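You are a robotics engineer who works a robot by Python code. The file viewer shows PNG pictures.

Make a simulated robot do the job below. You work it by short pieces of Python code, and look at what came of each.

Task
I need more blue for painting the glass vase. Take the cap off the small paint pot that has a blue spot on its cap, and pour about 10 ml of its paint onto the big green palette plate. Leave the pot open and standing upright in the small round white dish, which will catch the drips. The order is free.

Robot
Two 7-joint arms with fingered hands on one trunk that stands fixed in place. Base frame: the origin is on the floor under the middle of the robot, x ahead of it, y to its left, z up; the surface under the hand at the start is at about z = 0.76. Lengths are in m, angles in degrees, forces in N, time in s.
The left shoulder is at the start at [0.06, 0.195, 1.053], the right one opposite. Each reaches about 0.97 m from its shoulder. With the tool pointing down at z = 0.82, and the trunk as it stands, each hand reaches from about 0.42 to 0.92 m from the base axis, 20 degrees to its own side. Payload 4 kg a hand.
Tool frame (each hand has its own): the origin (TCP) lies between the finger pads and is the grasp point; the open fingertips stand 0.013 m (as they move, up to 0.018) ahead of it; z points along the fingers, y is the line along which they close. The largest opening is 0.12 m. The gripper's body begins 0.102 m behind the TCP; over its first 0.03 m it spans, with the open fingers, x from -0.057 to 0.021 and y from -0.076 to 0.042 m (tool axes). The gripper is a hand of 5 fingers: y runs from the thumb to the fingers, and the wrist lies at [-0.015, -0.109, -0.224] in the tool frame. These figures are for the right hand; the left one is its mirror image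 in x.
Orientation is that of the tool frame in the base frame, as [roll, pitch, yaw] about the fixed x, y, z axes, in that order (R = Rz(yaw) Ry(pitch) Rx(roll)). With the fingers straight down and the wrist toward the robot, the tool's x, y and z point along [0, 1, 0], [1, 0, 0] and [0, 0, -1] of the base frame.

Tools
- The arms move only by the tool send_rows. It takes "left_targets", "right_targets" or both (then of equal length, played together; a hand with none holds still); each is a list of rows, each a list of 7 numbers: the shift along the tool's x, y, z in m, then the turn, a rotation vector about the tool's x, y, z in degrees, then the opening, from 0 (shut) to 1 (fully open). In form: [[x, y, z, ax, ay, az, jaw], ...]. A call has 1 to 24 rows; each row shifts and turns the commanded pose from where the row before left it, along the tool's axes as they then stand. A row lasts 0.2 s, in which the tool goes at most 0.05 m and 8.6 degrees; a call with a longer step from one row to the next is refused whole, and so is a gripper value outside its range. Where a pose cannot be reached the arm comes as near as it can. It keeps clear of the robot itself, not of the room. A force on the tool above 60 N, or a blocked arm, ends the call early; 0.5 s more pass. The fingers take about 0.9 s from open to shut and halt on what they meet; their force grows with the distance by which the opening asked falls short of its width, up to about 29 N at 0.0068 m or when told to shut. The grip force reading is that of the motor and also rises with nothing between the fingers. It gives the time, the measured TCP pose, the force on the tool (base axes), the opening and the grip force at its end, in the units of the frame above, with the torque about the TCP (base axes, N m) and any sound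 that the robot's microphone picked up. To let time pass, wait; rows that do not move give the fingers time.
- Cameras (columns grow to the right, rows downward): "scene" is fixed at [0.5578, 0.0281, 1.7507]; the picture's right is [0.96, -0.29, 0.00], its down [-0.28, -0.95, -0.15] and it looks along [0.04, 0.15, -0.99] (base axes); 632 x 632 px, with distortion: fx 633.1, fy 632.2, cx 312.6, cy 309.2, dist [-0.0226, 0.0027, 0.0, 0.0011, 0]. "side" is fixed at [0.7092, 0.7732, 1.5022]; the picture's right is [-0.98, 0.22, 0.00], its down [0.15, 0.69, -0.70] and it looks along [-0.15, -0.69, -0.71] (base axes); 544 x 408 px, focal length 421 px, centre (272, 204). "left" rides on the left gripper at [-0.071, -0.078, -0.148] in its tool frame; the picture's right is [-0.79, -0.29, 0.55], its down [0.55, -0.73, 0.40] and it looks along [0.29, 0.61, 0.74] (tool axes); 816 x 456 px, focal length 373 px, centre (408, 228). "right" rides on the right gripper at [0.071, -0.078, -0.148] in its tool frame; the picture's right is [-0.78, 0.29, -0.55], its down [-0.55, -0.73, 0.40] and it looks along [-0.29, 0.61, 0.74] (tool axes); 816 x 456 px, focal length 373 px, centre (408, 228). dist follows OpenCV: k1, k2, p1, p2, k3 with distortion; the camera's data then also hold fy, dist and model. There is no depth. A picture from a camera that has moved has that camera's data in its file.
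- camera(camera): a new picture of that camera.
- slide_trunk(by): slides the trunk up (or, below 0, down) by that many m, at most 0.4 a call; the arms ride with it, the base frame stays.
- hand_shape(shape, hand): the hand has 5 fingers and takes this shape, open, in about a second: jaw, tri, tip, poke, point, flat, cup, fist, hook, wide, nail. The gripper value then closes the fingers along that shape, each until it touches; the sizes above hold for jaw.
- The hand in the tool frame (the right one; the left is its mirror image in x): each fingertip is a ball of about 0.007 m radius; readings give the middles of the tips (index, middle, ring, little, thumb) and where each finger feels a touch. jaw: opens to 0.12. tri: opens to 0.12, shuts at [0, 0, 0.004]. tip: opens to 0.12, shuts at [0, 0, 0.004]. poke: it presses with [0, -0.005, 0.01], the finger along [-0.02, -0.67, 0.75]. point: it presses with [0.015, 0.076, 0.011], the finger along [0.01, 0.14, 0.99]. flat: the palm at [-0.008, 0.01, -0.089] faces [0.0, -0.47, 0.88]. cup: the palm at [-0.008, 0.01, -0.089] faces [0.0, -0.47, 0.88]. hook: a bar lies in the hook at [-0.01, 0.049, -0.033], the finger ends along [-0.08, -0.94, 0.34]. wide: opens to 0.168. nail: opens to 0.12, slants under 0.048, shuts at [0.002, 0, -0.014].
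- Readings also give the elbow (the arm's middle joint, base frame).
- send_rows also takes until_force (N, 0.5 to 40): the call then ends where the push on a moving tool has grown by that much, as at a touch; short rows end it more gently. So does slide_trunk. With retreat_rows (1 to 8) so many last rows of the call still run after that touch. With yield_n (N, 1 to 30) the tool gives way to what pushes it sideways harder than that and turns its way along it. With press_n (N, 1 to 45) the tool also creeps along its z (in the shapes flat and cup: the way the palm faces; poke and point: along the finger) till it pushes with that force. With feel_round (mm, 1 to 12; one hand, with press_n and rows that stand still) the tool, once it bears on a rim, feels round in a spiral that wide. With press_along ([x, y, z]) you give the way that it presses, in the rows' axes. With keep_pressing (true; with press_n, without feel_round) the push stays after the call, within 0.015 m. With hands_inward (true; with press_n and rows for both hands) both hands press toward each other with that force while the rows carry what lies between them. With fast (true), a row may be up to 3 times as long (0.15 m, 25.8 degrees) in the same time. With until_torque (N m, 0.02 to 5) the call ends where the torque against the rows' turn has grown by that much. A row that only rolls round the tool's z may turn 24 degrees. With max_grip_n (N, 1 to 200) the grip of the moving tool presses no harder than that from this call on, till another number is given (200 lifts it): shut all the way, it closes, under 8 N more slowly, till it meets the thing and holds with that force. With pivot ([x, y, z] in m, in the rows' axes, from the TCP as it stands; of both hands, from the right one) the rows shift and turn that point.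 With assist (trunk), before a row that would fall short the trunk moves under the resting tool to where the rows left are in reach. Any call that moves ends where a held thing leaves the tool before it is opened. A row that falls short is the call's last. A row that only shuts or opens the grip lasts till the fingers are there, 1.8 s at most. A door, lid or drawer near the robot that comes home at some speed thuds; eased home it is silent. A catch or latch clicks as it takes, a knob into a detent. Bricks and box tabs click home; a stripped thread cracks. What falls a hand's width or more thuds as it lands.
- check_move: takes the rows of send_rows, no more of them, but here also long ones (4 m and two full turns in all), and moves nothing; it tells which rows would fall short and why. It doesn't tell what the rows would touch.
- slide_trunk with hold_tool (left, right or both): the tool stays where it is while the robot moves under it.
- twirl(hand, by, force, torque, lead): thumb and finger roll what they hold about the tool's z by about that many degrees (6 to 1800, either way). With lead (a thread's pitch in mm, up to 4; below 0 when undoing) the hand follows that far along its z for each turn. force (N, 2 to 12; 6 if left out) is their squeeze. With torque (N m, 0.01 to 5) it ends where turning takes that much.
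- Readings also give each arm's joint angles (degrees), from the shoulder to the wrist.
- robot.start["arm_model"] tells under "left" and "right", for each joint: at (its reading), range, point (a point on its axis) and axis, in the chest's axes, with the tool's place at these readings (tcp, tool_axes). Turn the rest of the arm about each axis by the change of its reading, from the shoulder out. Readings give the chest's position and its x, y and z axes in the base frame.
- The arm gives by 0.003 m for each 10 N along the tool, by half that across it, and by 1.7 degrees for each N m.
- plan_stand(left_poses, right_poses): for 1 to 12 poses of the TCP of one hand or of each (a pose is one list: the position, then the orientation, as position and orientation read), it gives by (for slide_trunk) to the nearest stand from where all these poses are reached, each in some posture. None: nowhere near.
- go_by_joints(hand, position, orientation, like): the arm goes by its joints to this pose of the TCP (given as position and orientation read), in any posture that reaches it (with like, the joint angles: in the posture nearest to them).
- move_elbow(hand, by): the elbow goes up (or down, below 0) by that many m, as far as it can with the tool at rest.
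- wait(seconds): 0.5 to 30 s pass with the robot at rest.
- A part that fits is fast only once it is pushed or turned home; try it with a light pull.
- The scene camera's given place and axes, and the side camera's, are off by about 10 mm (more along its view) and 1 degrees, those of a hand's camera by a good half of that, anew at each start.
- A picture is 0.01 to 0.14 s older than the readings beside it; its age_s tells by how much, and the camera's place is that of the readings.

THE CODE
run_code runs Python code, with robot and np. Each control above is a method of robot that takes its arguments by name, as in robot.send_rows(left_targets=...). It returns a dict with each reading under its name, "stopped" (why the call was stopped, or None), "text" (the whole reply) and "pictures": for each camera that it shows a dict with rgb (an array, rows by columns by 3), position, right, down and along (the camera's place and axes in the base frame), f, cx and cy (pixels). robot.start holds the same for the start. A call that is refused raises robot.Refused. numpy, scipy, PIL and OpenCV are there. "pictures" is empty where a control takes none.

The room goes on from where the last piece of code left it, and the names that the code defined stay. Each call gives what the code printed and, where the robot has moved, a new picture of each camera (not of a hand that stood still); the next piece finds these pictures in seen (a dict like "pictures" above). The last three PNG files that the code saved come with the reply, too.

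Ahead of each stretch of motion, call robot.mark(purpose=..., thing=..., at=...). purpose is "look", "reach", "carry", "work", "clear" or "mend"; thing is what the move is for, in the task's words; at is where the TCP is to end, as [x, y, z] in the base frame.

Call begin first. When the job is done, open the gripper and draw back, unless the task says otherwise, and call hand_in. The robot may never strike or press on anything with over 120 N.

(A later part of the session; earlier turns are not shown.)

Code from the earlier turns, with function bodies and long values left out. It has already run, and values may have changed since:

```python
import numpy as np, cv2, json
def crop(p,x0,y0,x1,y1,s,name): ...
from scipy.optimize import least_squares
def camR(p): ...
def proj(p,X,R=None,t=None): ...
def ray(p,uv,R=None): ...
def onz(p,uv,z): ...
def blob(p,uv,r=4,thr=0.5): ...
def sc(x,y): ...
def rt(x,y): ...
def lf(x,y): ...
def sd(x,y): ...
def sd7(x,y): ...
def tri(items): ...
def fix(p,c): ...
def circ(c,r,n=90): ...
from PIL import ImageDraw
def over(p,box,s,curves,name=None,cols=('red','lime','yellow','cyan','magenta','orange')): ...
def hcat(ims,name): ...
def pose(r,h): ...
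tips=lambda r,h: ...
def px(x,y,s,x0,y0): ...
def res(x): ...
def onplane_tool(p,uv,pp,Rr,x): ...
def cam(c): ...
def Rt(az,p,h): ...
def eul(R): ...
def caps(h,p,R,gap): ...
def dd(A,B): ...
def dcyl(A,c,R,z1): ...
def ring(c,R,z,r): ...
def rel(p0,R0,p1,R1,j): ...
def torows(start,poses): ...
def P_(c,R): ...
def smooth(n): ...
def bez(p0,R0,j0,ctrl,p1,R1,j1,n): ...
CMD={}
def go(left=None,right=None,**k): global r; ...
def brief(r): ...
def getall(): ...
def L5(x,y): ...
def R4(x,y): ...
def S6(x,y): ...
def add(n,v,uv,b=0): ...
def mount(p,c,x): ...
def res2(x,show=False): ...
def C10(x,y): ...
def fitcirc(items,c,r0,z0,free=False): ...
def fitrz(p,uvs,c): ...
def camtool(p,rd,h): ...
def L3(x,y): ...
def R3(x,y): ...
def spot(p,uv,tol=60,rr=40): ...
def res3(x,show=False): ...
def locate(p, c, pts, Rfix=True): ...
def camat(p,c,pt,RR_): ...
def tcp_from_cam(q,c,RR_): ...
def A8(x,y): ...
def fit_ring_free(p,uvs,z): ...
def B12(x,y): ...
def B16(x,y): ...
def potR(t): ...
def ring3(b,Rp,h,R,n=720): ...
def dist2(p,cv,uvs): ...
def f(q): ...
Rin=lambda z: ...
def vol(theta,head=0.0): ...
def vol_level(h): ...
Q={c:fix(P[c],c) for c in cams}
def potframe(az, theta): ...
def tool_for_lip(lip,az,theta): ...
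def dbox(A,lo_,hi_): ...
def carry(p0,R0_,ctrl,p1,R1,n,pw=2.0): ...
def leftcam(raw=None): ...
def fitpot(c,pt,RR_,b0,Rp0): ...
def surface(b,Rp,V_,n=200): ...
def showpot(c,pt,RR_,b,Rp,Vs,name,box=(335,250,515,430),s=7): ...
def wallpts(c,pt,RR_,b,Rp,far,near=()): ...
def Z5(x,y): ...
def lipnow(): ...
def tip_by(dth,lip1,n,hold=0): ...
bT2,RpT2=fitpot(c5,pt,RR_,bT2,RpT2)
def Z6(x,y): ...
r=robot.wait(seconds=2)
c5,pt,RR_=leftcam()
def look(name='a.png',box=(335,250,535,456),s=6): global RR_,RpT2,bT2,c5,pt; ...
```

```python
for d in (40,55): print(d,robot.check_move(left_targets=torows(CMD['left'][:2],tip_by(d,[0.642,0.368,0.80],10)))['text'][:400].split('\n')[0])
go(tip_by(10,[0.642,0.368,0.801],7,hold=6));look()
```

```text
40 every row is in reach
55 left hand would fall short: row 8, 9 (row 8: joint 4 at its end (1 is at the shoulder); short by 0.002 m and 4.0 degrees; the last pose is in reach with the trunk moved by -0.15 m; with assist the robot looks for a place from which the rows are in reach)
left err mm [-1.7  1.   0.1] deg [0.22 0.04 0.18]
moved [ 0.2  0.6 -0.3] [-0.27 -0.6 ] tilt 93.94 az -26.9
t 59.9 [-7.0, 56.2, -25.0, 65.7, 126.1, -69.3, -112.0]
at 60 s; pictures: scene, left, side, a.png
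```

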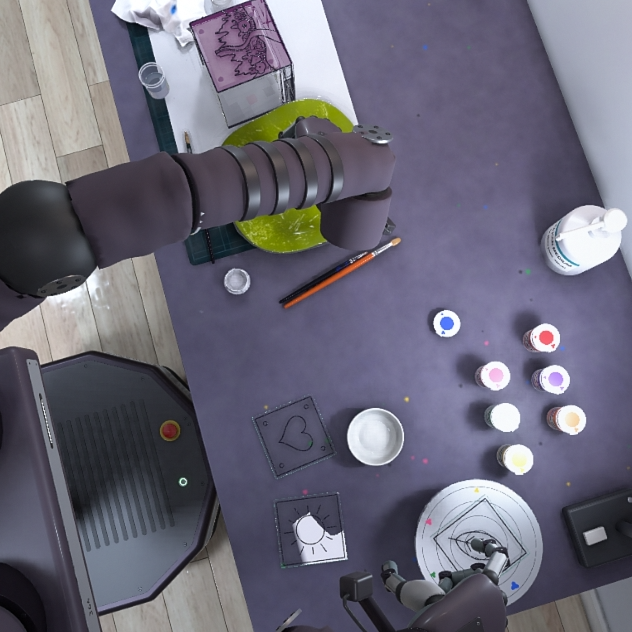

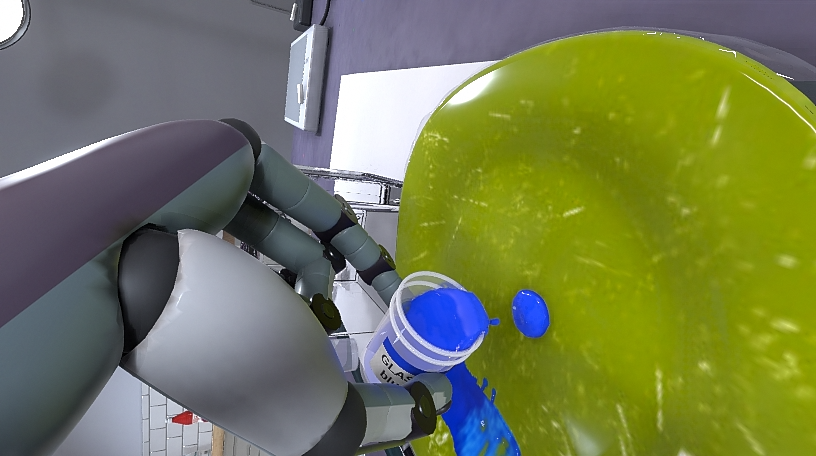

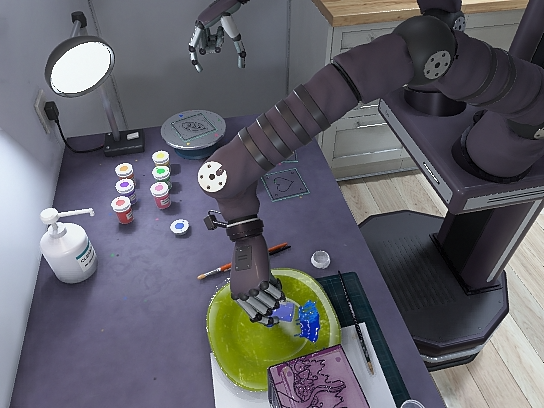

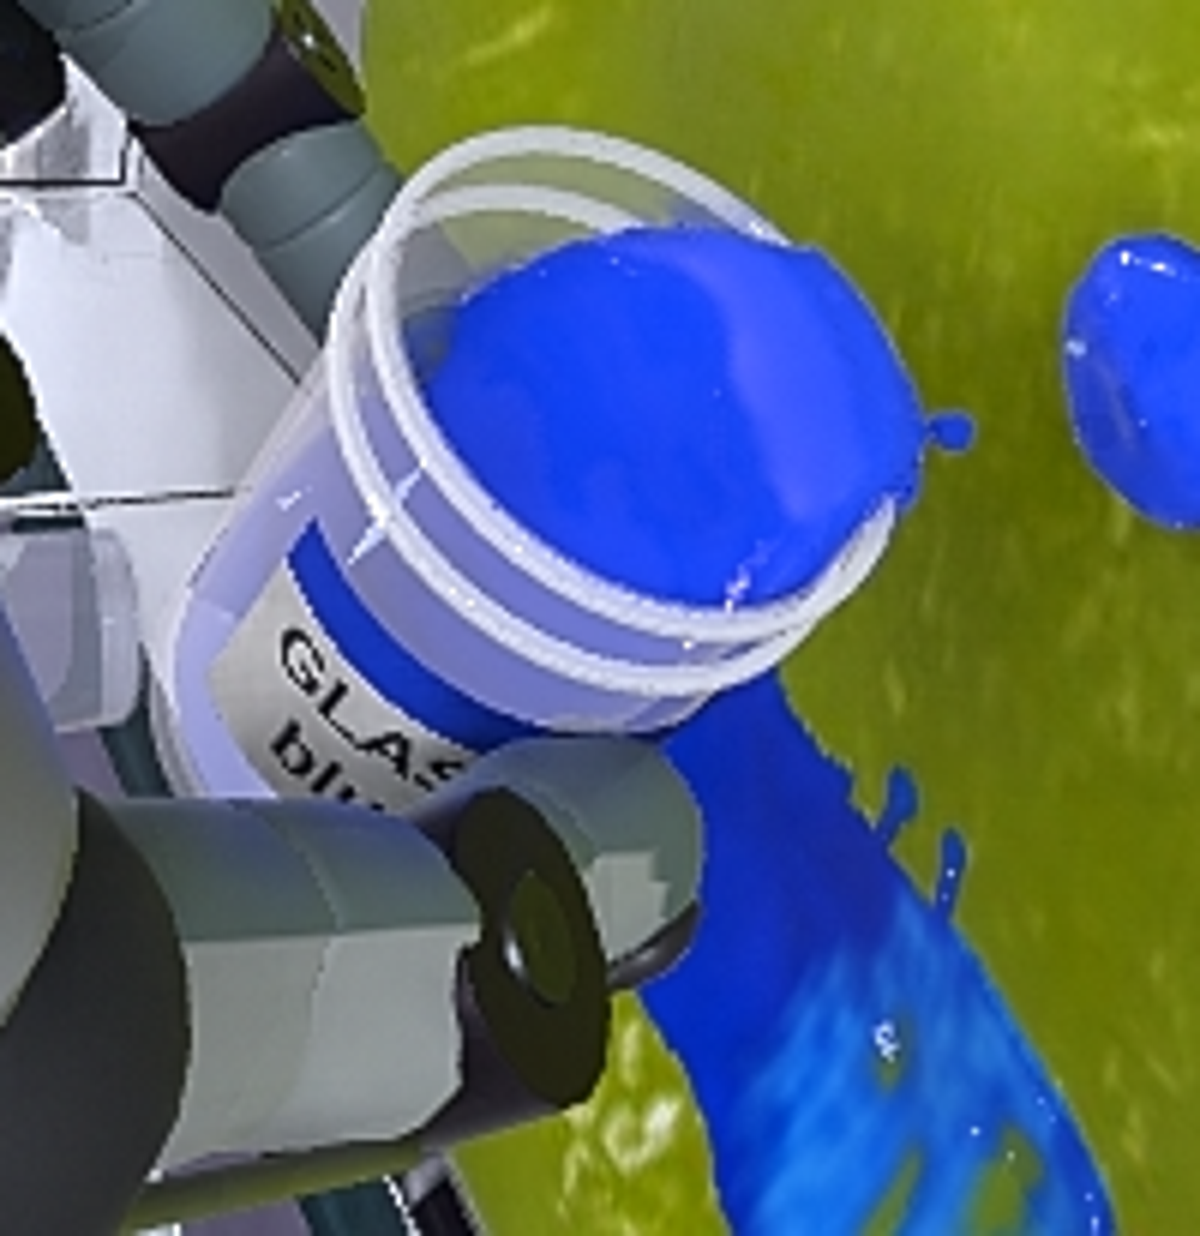

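```python
ZF=0.7675
def blobmask(c,seed):
    im=np.asarray(c['rgb']).astype(float);m=(im[...,2]-im[...,1]>20)|((im.min(2)>170)&(im[...,2]>=im[...,1]))
    n,l=cv2.connectedComponents(cv2.morphologyEx(m.astype(np.uint8),cv2.MORPH_OPEN,np.ones((3,3),np.uint8)),connectivity=4)
    k=(l==l[seed[1],seed[0]]).astype(np.uint8);cn=max(cv2.findContours(k,cv2.RETR_EXTERNAL,cv2.CHAIN_APPROX_NONE)[0],key=len)[:,0,:]+0.5
    return k,cn
def blobsize(c,seed):
    k,cn=blobmask(c,seed);X=np.array([onz(c,uv,ZF+0.002) for uv in cn])[:,:2];ce=X.mean(0)
    v=ce-c['position'][:2];el=np.degrees(np.arctan2(c['position'][2]-ZF,np.linalg.norm(v)));v/=np.linalg.norm(v)
    a=(X-ce)@v;b=(X-ce)@[-v[1],v[0]]
    print('centre',np.round(ce,4),'across',round(np.ptp(b)*1000+.5,1),'along',round(np.ptp(a)*1000+.5,1),'area',round(cv2.contourArea((X*1000).astype(np.float32))),'elev',round(el,1))
blobsize(c5,(530,314));im0=over(c5,(440,260,600,380),5,[])
r=robot.wait(seconds=1);c5,pt,RR_=leftcam();print(r['time']);blobsize(c5,(530,314))
hcat([im0,over(c5,(440,260,600,380),5,[])],'a.png')
```

```text
centre [0.6373 0.3696] across 22.9 along 24.1 area 410 elev 43.9
61.5
centre [0.6373 0.3697] across 26.7 along 25.1 area 455 elev 44.0
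at 62 s; pictures: scene, side, a.png
```

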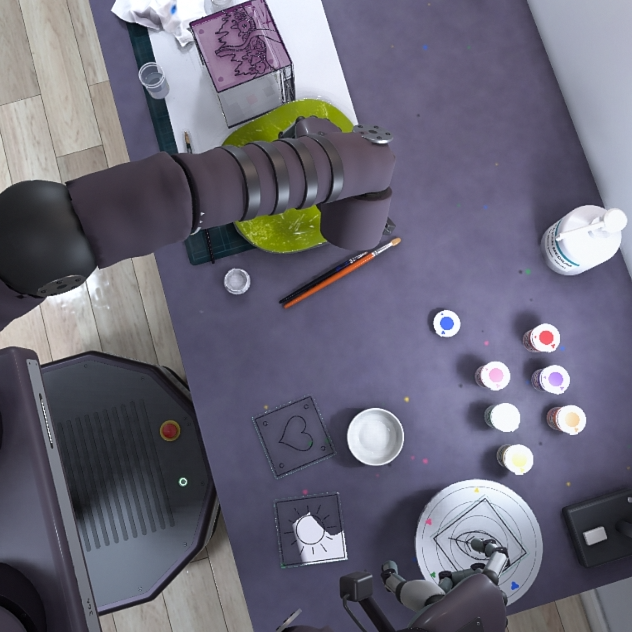

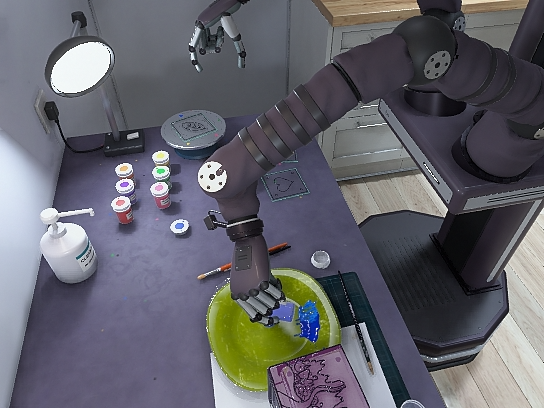

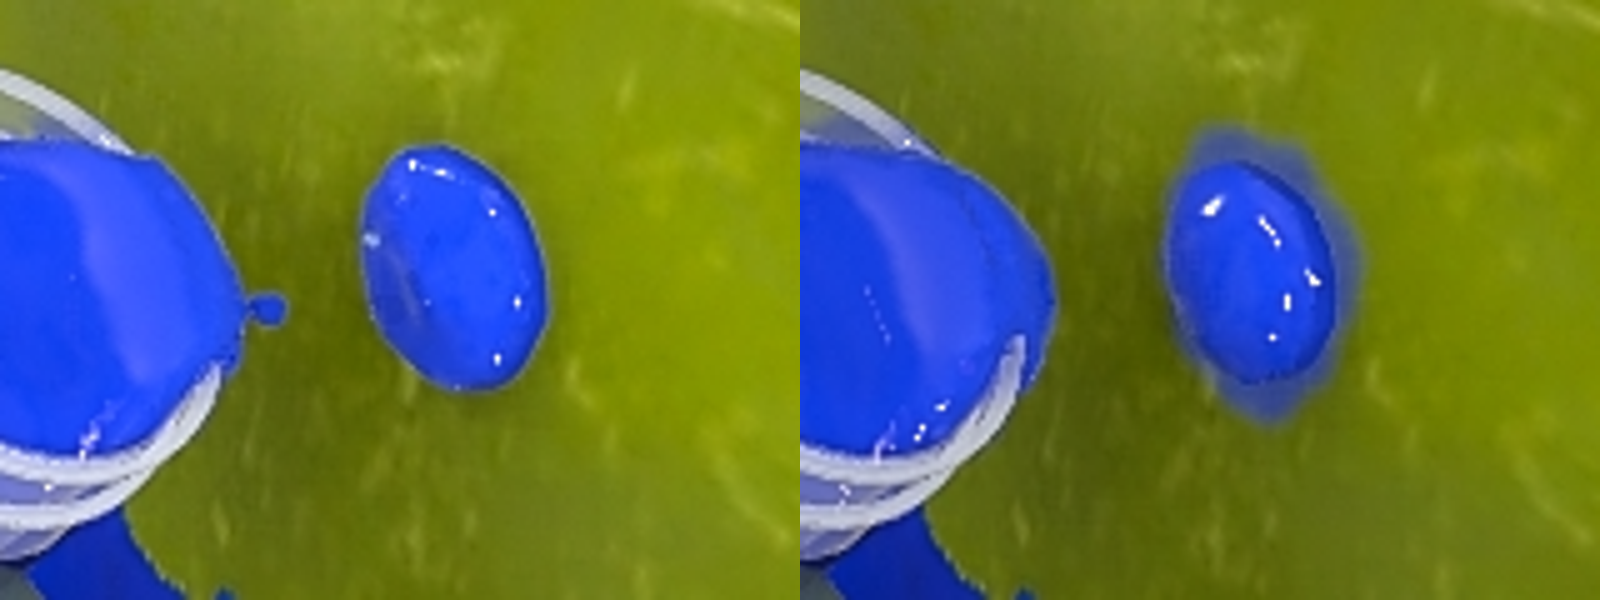

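```python
HIST={}
def keep(k): HIST[k]=dict(c=c5,pt=pt,R=RR_,b=bT2.copy(),Rp=RpT2.copy(),side=cam('side'),scene=cam('scene'))
keep(94)
def potaxes(H):
    b=H['pt']+H['R']@H['b'];Rp=H['R']@H['Rp'];a=Rp[:,2];u=np.array([0,0,-1.])+a*a[2];u/=np.linalg.norm(u);v=np.cross(a,u);return b,u,v,a
def grid(H,us=(-0.005,0,0.005,0.010)):
    b,u,v,a=potaxes(H);out=[]
    for u0 in us:
        L=[]
        for h in np.arange(0.002,0.0525,0.002):
            w=np.sqrt(Rin(h)**2-u0**2);L+=[b+a*h+u*u0+v*w,b+a*h+u*u0-v*w]
        for w in np.linspace(-1,1,12): L.append(b+a*0.00125+u*u0+v*w*np.sqrt(Rin(0)**2-u0**2))
        out.append(np.array(L))
    return out
over(c5,(345,255,505,400),9,grid(HIST[94]),'a.png')
over(HIST[94]['side'],(245,285,325,345),16,grid(HIST[94]),'b.png')
```

```text
at 62 s; pictures: a.png, b.png
```

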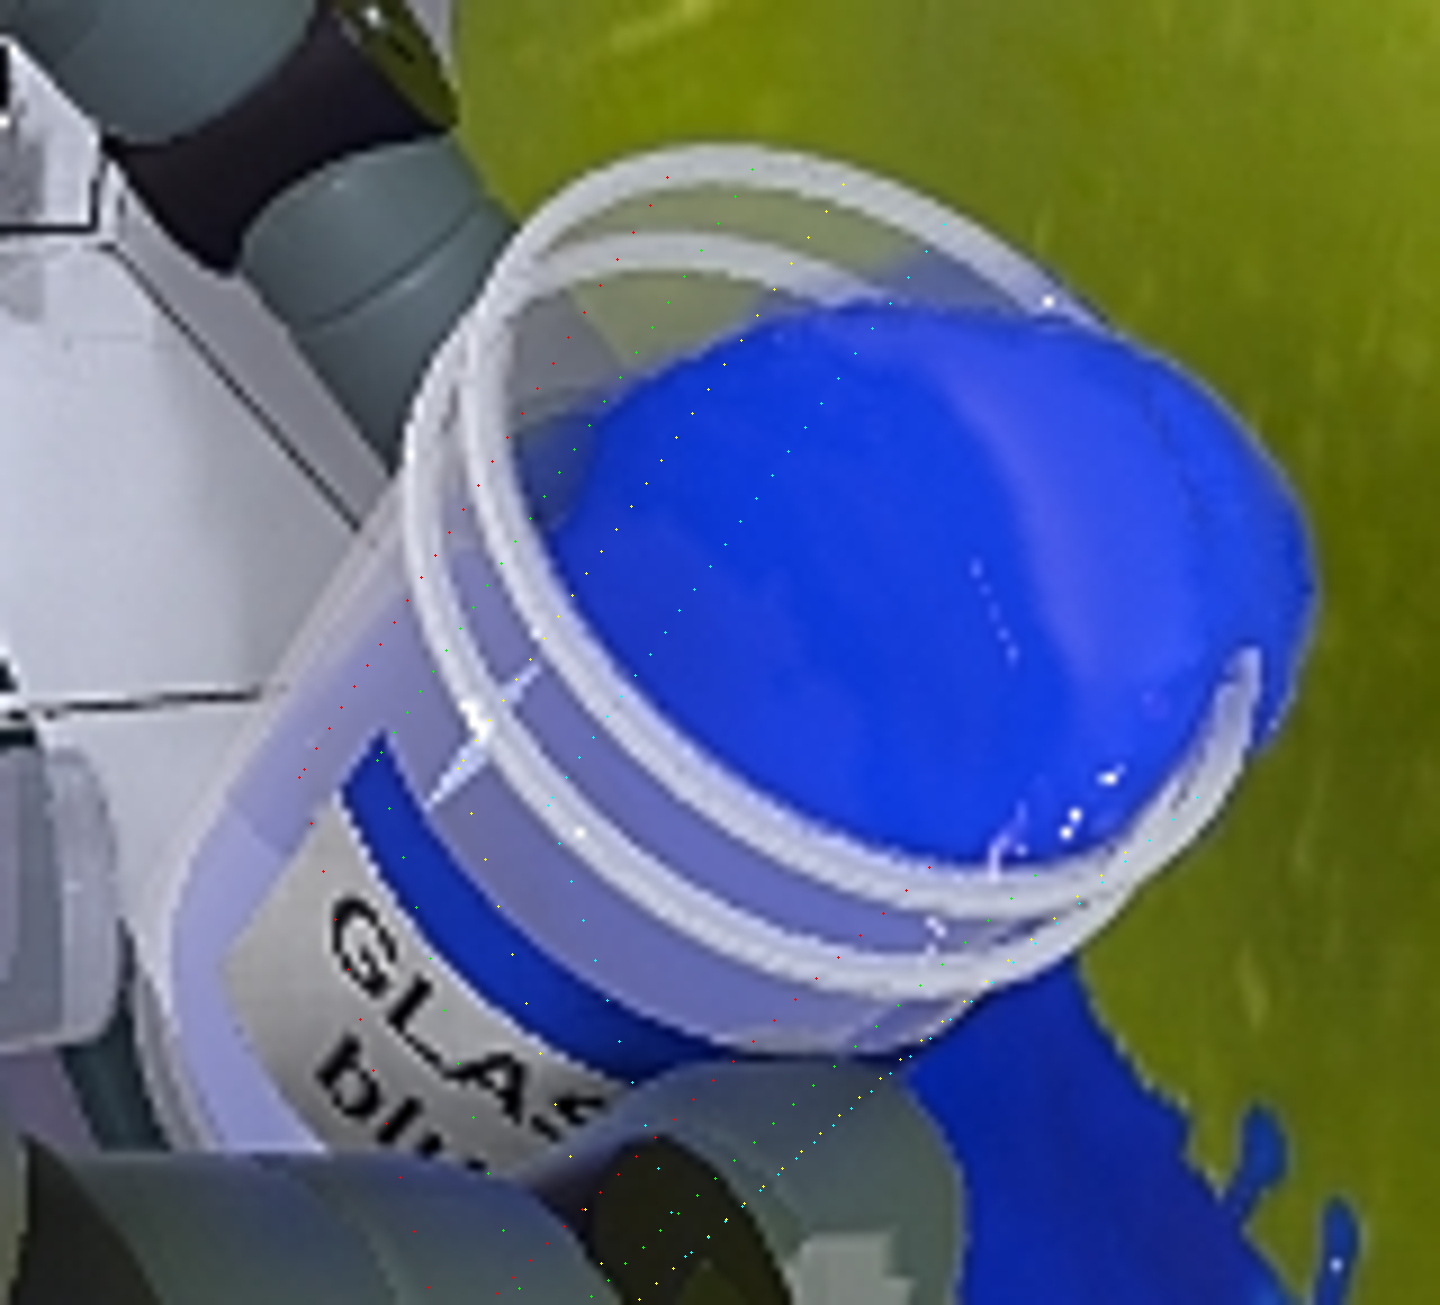

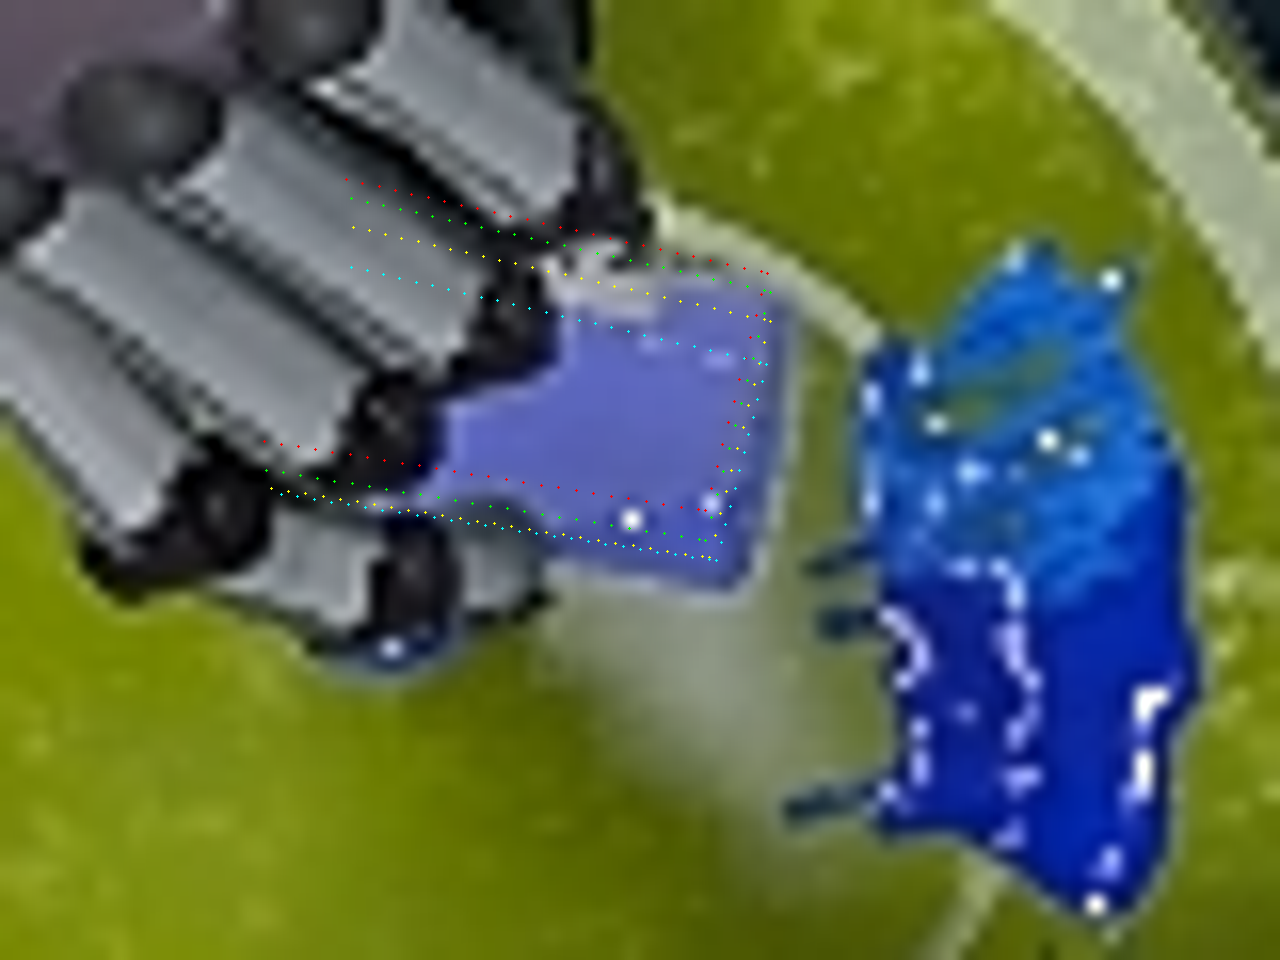

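```python
def state(k):
    global c5,pt,RR_
    c5,pt,RR_=leftcam();keep(k);b,u,v,a=potaxes(HIST[k]);print('t',r['time'],'tilt',round(np.degrees(np.arccos(a[2])),1))
    over(c5,(345,245,605,400),6,grid(HIST[k]),'a.png')
go(tip_by(5,[0.642,0.368,0.801],5,hold=10));state(99)
```

```text
left err mm [-2.1  1.5 -0.5] deg [ 0.22 -0.07  0.22]
t 64.6 tilt 98.8
at 65 s; pictures: scene, left, side, a.png
```

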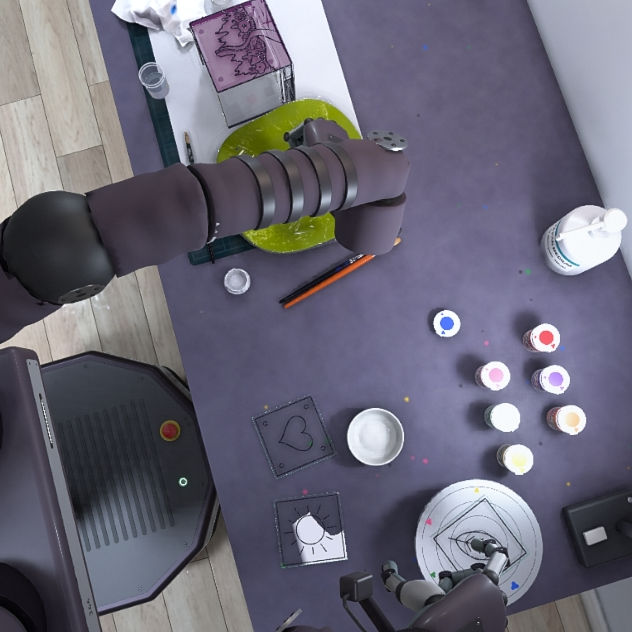

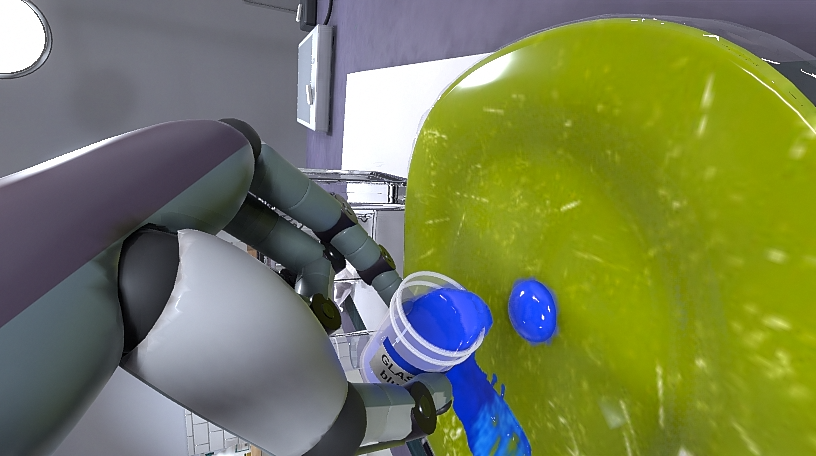

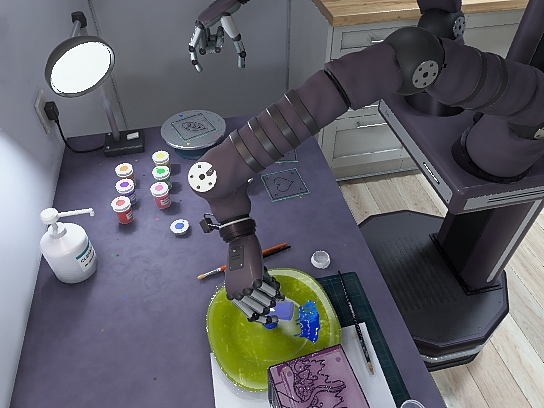

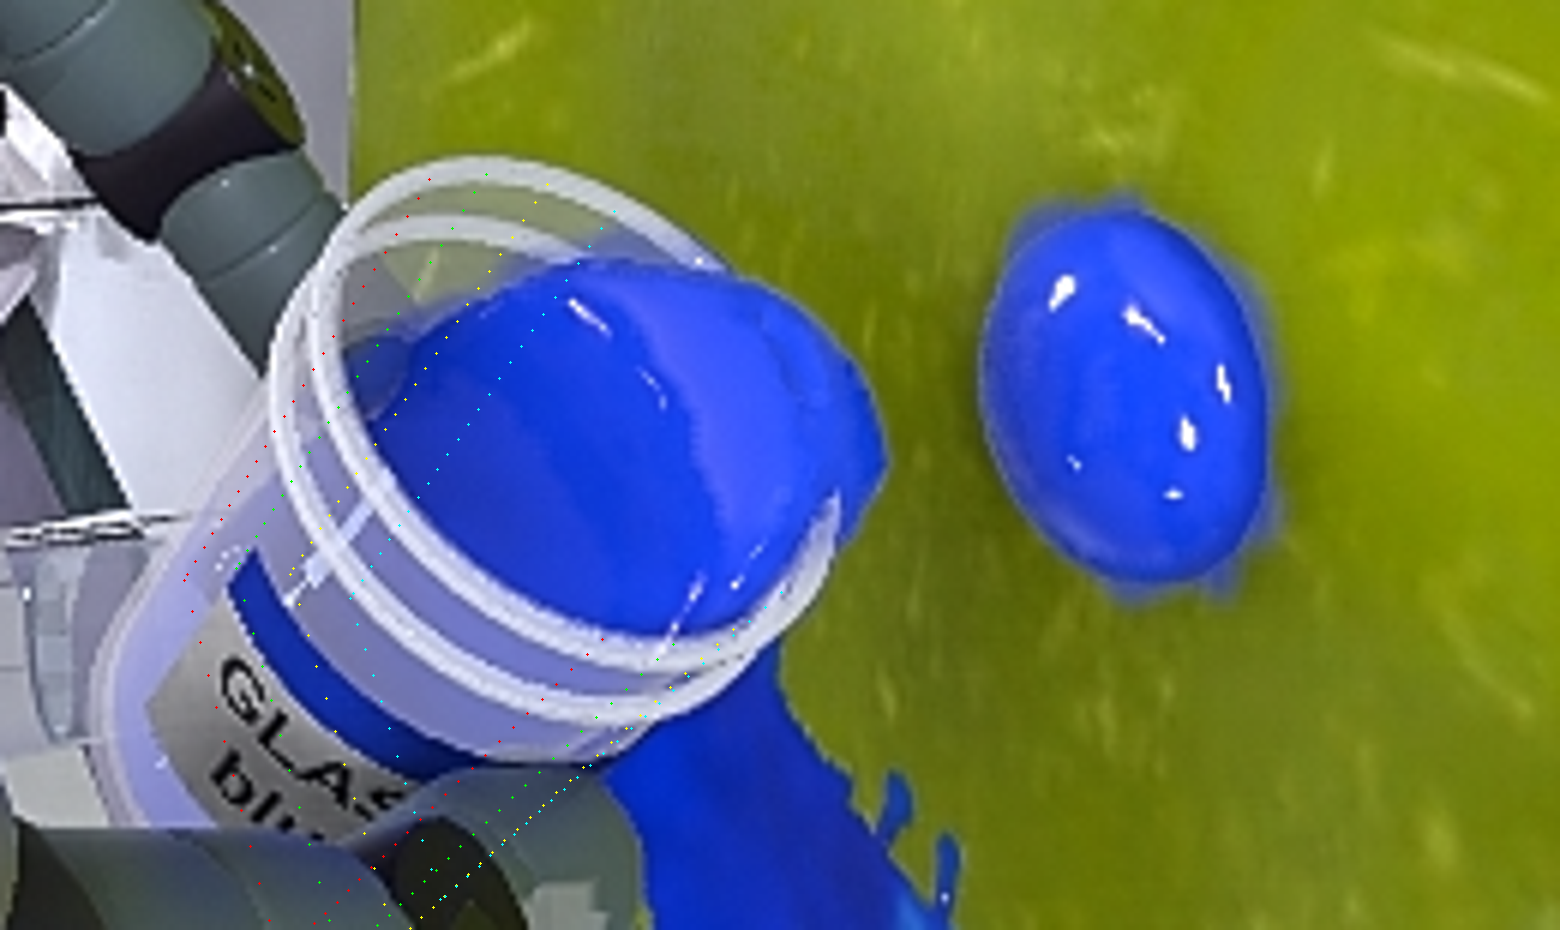

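```python
from scipy.spatial import ConvexHull
def blobcontour(c,seed,thr=None):
    im=np.asarray(c['rgb']).astype(float);up_=cv2.resize(im,None,fx=4,fy=4,interpolation=cv2.INTER_CUBIC)
    d=up_[...,2]-up_[...,0];core=np.median(d[seed[1]*4-20:seed[1]*4+20,seed[0]*4-20:seed[0]*4+20])
    m=(d>(thr or 0.45)*core).astype(np.uint8);m=cv2.morphologyEx(m,cv2.MORPH_OPEN,cv2.getStructuringElement(cv2.MORPH_ELLIPSE,(31,31)))
    n,l=cv2.connectedComponents(m,connectivity=4);lab=np.bincount(l[seed[1]*4-20:seed[1]*4+20,seed[0]*4-20:seed[0]*4+20].ravel())[1:].argmax()+1
    cn=max(cv2.findContours((l==lab).astype(np.uint8),cv2.RETR_EXTERNAL,cv2.CHAIN_APPROX_NONE)[0],key=len)[:,0,:]
    return (cn+0.5)/4
def dome(q,zf,ex=2):
    t=np.linspace(0,np.pi/2,14)[:,None];a=np.linspace(0,2*np.pi,72)[None,:]
    rr=q[2]*np.cos(t)**(2/ex);return np.stack([q[0]+rr*np.cos(a),q[1]+rr*np.sin(a),zf+q[3]*np.sin(t)**(2/ex)+0*a],-1).reshape(-1,3)
DIRS=np.stack([np.cos(np.linspace(0,2*np.pi,36,endpoint=False)),np.sin(np.linspace(0,2*np.pi,36,endpoint=False))])
def fitdome(items,zf=ZF):
    f=lambda q:np.concatenate([(proj(c,dome(q,zf))@DIRS).max(0)-(cn@DIRS).max(0) for c,cn in items])
    s=least_squares(f,[0.637,0.37,0.015,0.008],x_scale=0.001);q=s.x
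    print('centre',np.round(q[:2],4),'D',round(q[2]*2000,1),'H',round(q[3]*1000,1),'V',round(2/3*np.pi*q[2]**2*q[3]*1e6,2),'rms',round(np.std(s.fun),2));return q
for k,seed in ((94,(530,314)),(99,(533,311))):
    cn=blobcontour(HIST[k]['c'],seed);qq=fitdome([(HIST[k]['c'],cn)])
im=over(c5,(490,260,580,360),8,[dome(qq,ZF)[:72],dome(qq,ZF)[72*7:72*8]]);d=ImageDraw.Draw(im)
for u,v in cn[::6]: d.point(((u-490)*8,(v-260)*8),fill='white')
hcat([im,over(HIST[99]['side'],(245,295,305,345),16,[dome(qq,ZF)[:72]])],'a.png')
print('floor',tri([(Q['left'],lf(342,1060)),(c5,px(898,782,6,345,245))]),tri([(Q['left'],lf(360,1053)),(c5,px(947,845,6,345,245))]))
```

```text
centre [0.6357 0.3718] D 21.8 H 0.5 V 0.12 rms 0.46
centre [0.637  0.3704] D 28.9 H 8.1 V 3.54 rms 0.43
floor [0.58569463 0.38907782 0.76608606] [0.5849158  0.38151166 0.76591938]
at 65 s; pictures: a.png
```

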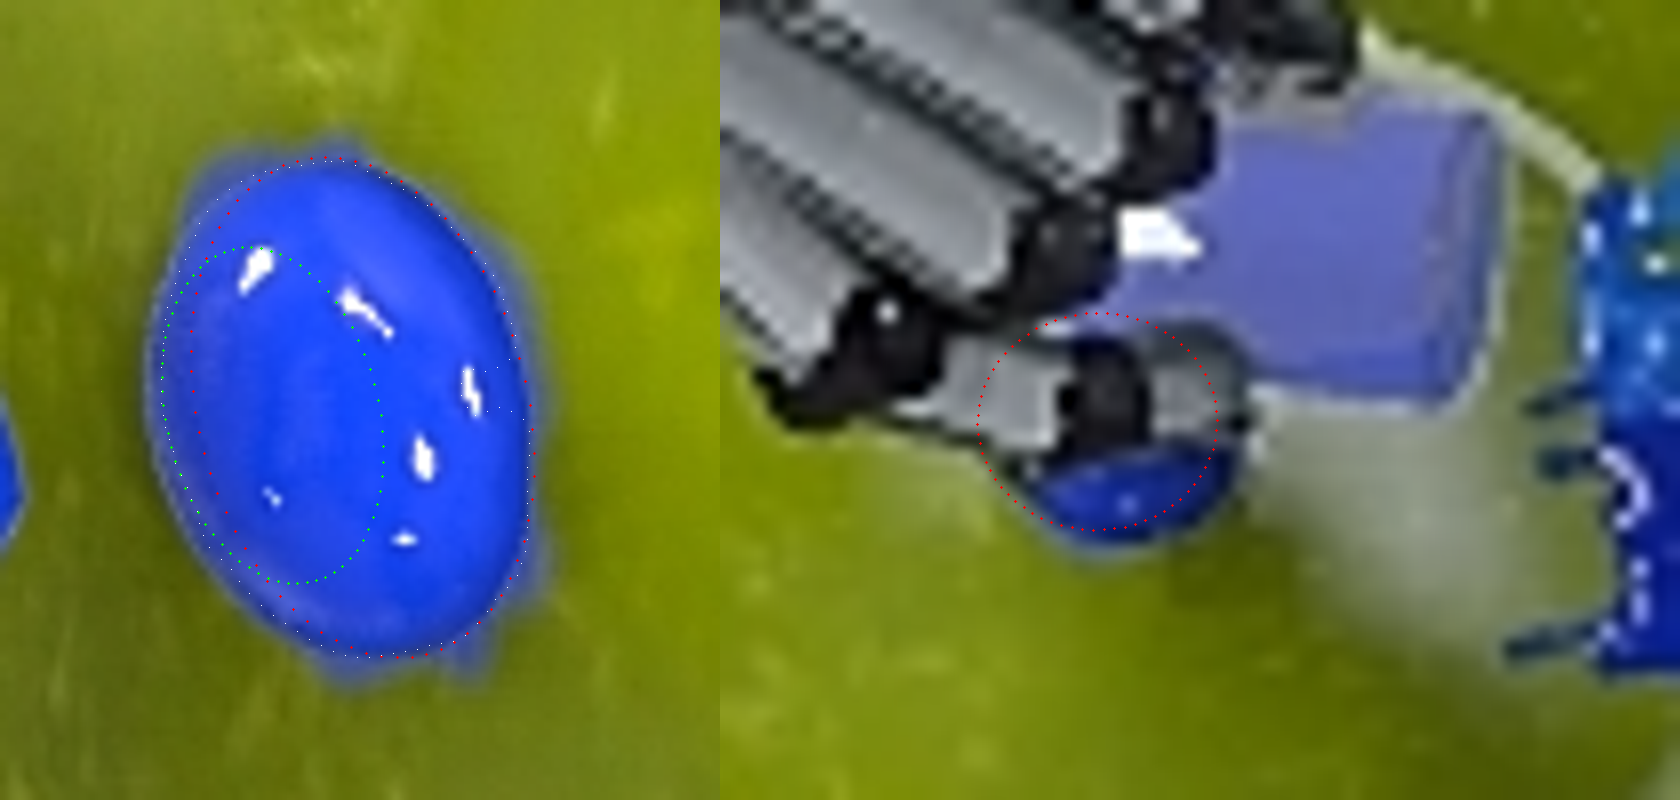

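```python
ZF=0.7665
go(tip_by(6,[0.642,0.368,0.801],6,hold=10));state(105)
cn=blobcontour(c5,(535,308));qq=fitdome([(c5,cn)],ZF)
```

```text
left err mm [-1.   1.3  0.8] deg [0.2  0.16 0.07]
t 67.9 tilt 105.0
centre [0.6359 0.3723] D 39.7 H 7.9 V 6.54 rms 0.4
at 68 s; pictures: scene, left, side, a.png
```

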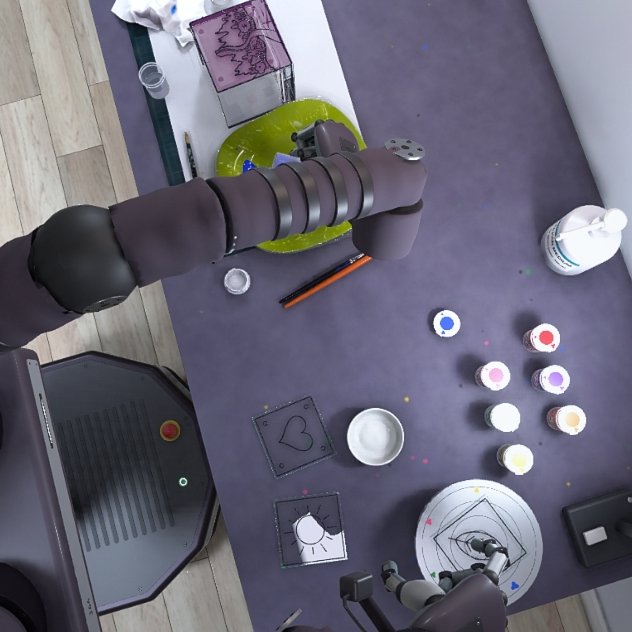

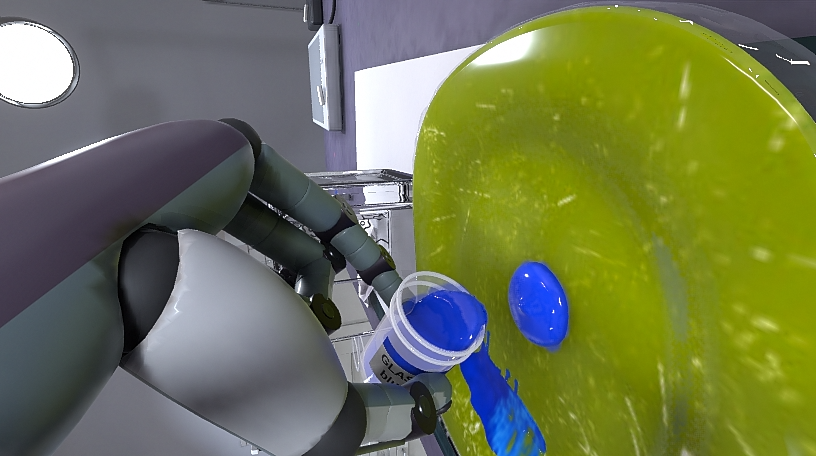

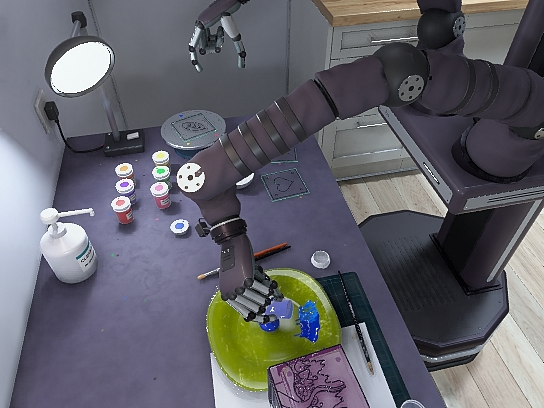

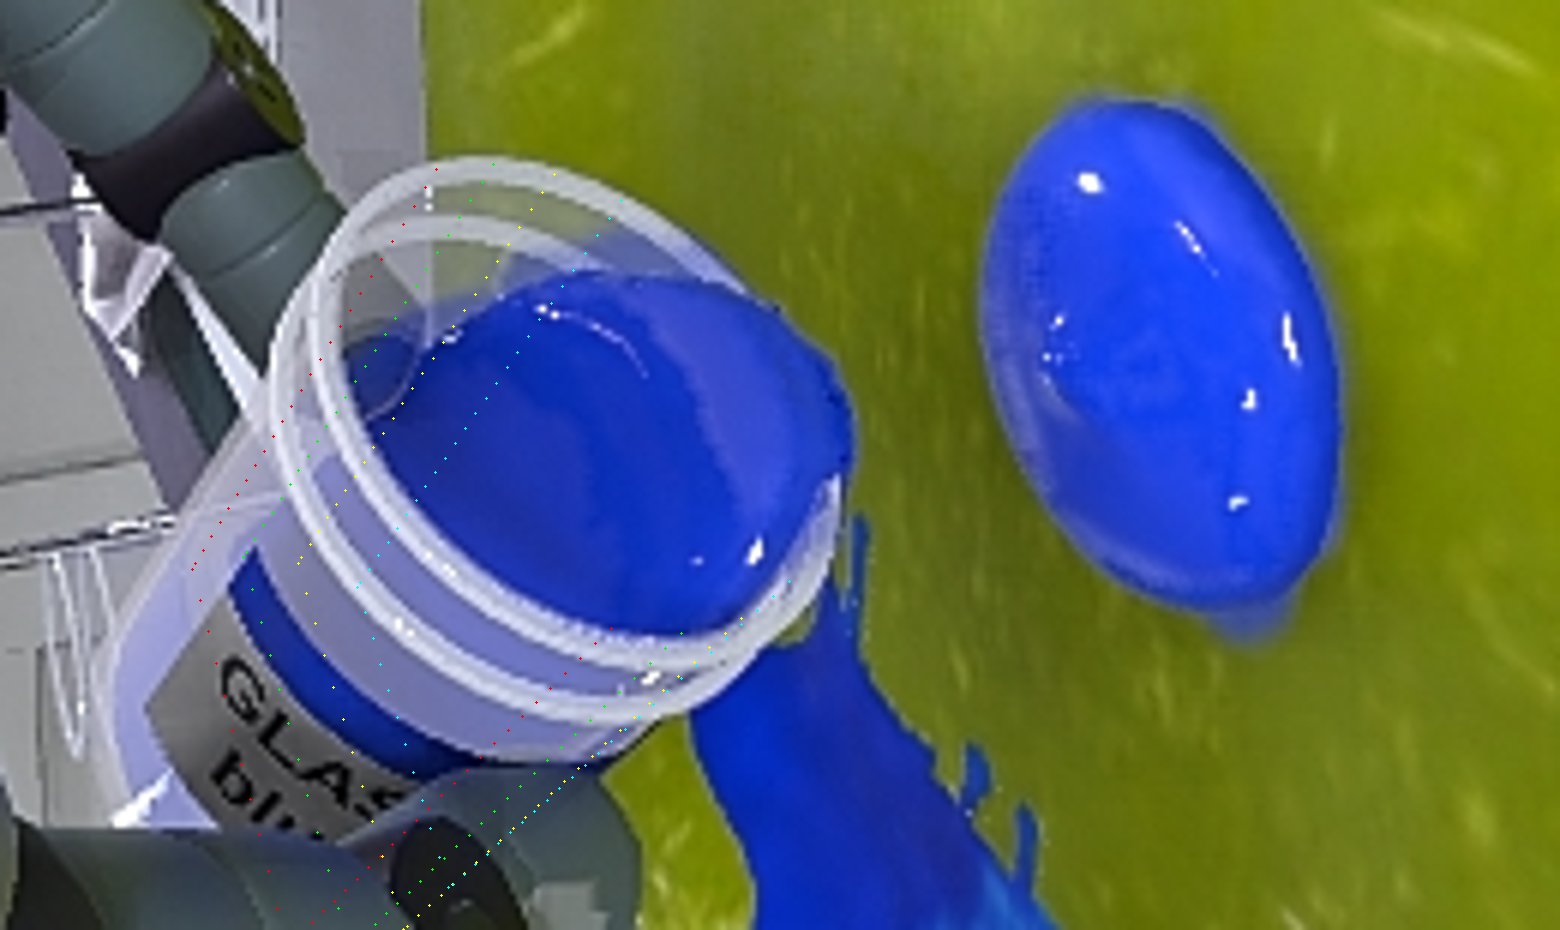

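```python
def dome2(q,zf,kind):
    a=np.linspace(0,2*np.pi,72)[None,:];t=np.linspace(0,1,24)[:,None]
    if kind=='cap': rr=q[2]*t;Rs=(q[2]**2+q[3]**2)/(2*q[3]);z=np.sqrt(Rs**2-rr**2)-(Rs-q[3])
    elif kind=='puddle':  # flat top, quarter-round edge
        rr=np.r_[q[2]-q[3]+q[3]*np.cos(t[:-1]*np.pi/2),[[0]]];z=np.r_[q[3]*np.sin(t[:-1]*np.pi/2),[[q[3]]]]
    else: rr=q[2]*np.abs(np.cos(t*np.pi/2))**(2/kind);z=q[3]*np.sin(t*np.pi/2)**(2/kind)
    V_=abs(np.trapezoid(np.pi*rr[:,0]**2,z[:,0]))*1e6
    return np.stack([q[0]+rr*np.cos(a),q[1]+rr*np.sin(a),zf+z+0*a],-1).reshape(-1,3),V_
def fitall(items):
    for kind in ('cap',2,2.5,'puddle'):
        f=lambda q:np.concatenate([(proj(c,dome2(q,ZF,kind)[0])@DIRS).max(0)-(cn@DIRS).max(0) for c,cn in items])
        s=least_squares(f,[0.636,0.372,0.02,0.009],x_scale=0.001,bounds=([0,0,0.005,0.002],[1,1,0.05,0.018]));q=s.x
        print(kind,'D',round(q[2]*2000,1),'H',round(q[3]*1000,1),'V',round(dome2(q,ZF,kind)[1],2),'rms',round(np.std(s.fun),2))
fitall([(c5,cn)])
go(tip_by(5,[0.642,0.368,0.801],5,hold=10));state(110)
cn=blobcontour(c5,(540,304));fitall([(c5,cn)])
```

```text
cap D 40.2 H 10.4 V 7.17 rms 0.57
2 D 39.7 H 8.0 V 6.58 rms 0.4
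2.5 D 39.6 H 6.4 V 5.91 rms 0.42
puddle D 39.6 H 4.2 V 4.68 rms 0.4
left err mm [-1.8  0.6  1.2] deg [0.02 0.04 0.16]
t 71.0 tilt 109.8
cap D 44.8 H 11.0 V 9.41 rms 0.77
2 D 44.2 H 8.9 V 9.08 rms 0.39
2.5 D 43.9 H 7.4 V 8.39 rms 0.34
puddle D 44.0 H 4.9 V 6.79 rms 0.34
at 71 s; pictures: scene, left, side, a.png
```

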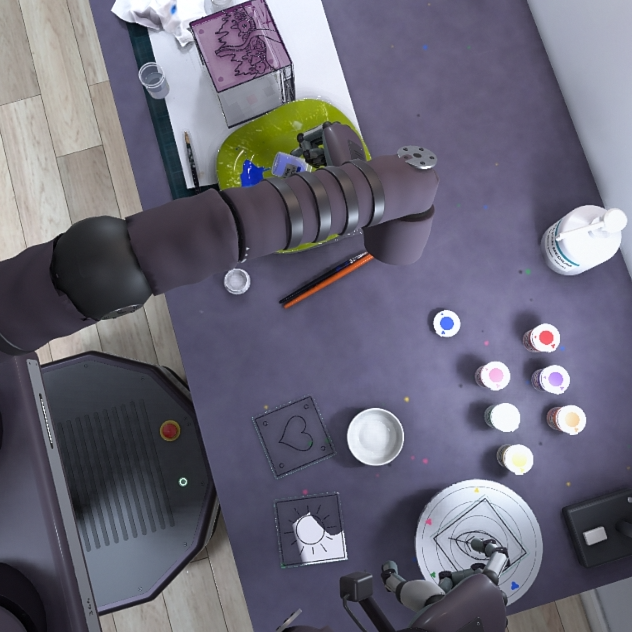

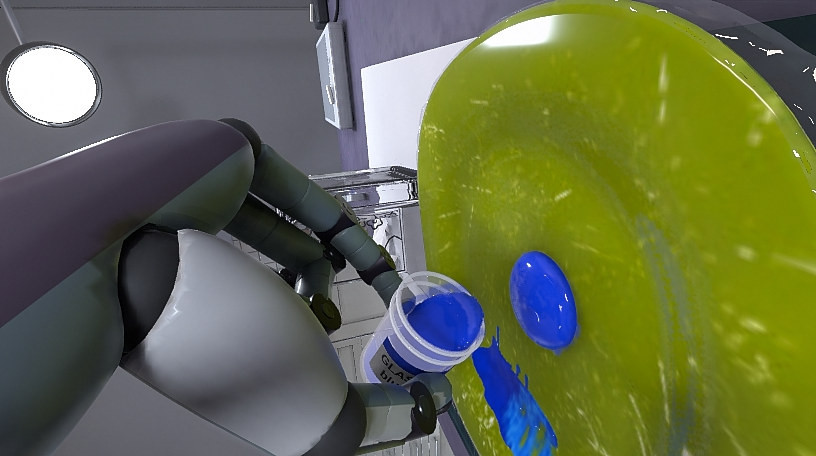

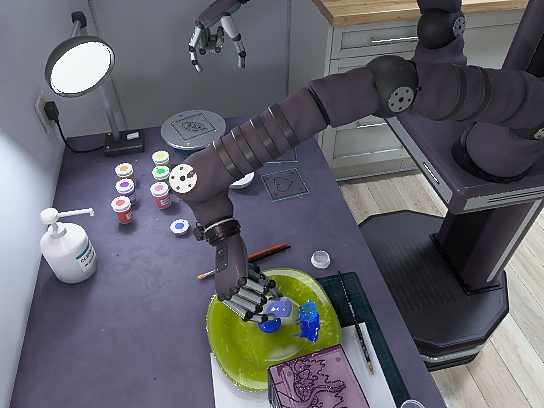

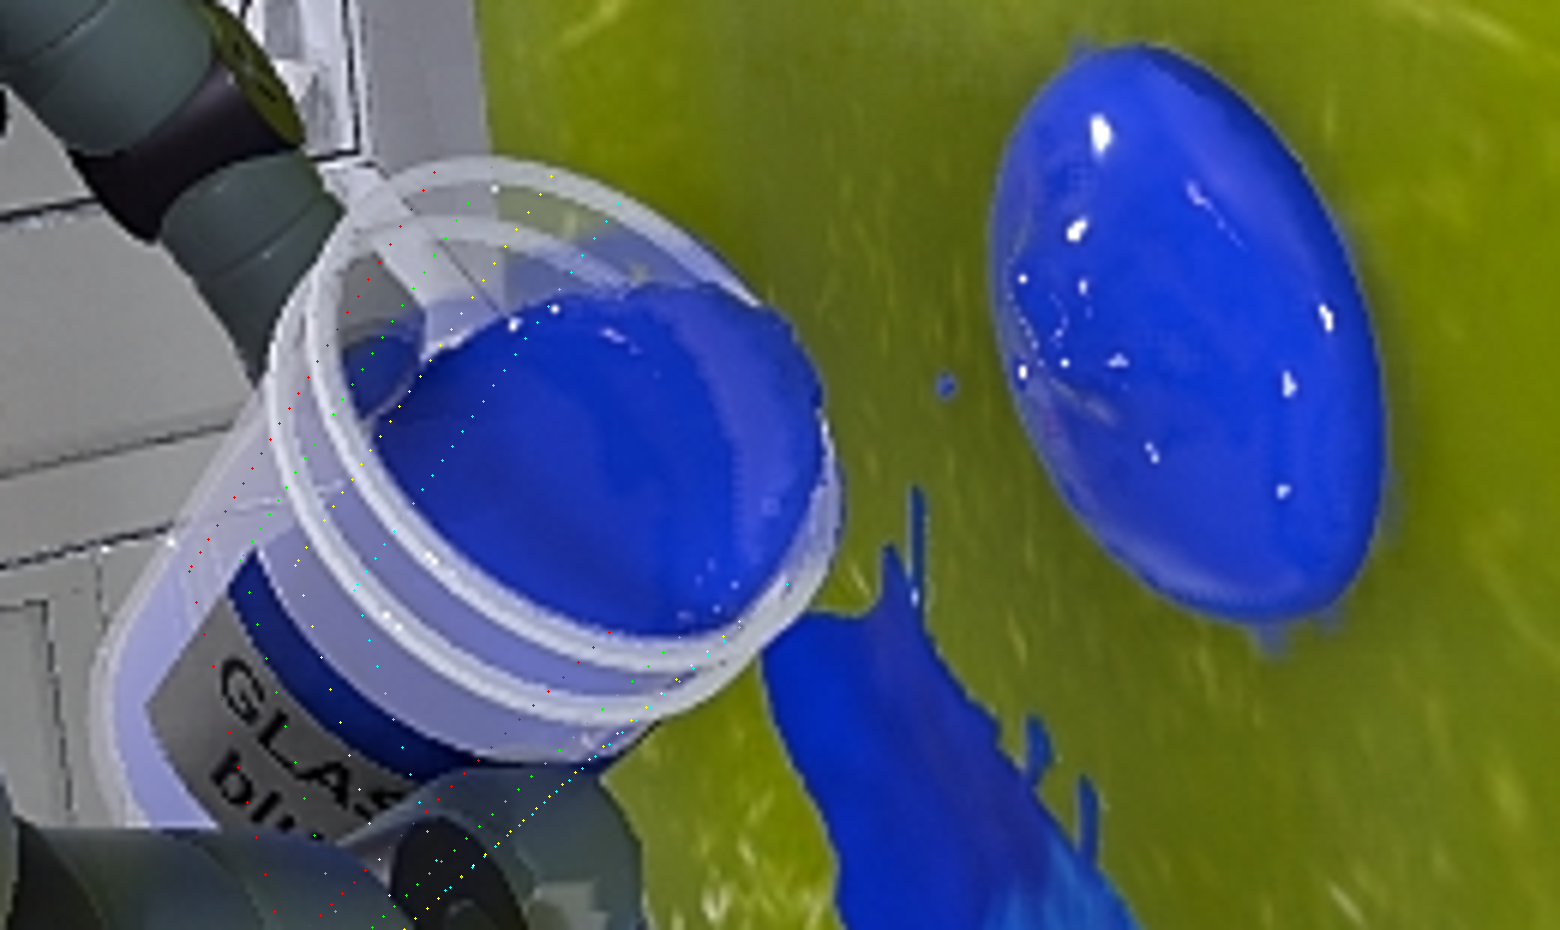

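```python
r=robot.wait(seconds=1.5);state(111)
cn=blobcontour(c5,(543,302));fitall([(c5,cn)])
hcat([over(HIST[111]['side'],(245,290,305,345),16,[]),over(HIST[111]['scene'],(255,135,325,195),14,[])],'b.png')
hcat([over(HIST[k]['c'],(350,262,500,395),4,grid(HIST[k])) for k in (94,99,105,111)],'c.png')
```

```text
t 73.1 tilt 109.8
cap D 45.7 H 12.0 V 10.77 rms 0.86
2 D 44.9 H 10.0 V 10.57 rms 0.54
2.5 D 44.7 H 8.4 V 9.9 rms 0.53
puddle D 44.8 H 6.0 V 8.35 rms 0.52
at 73 s; pictures: scene, side, a.png, b.png
```

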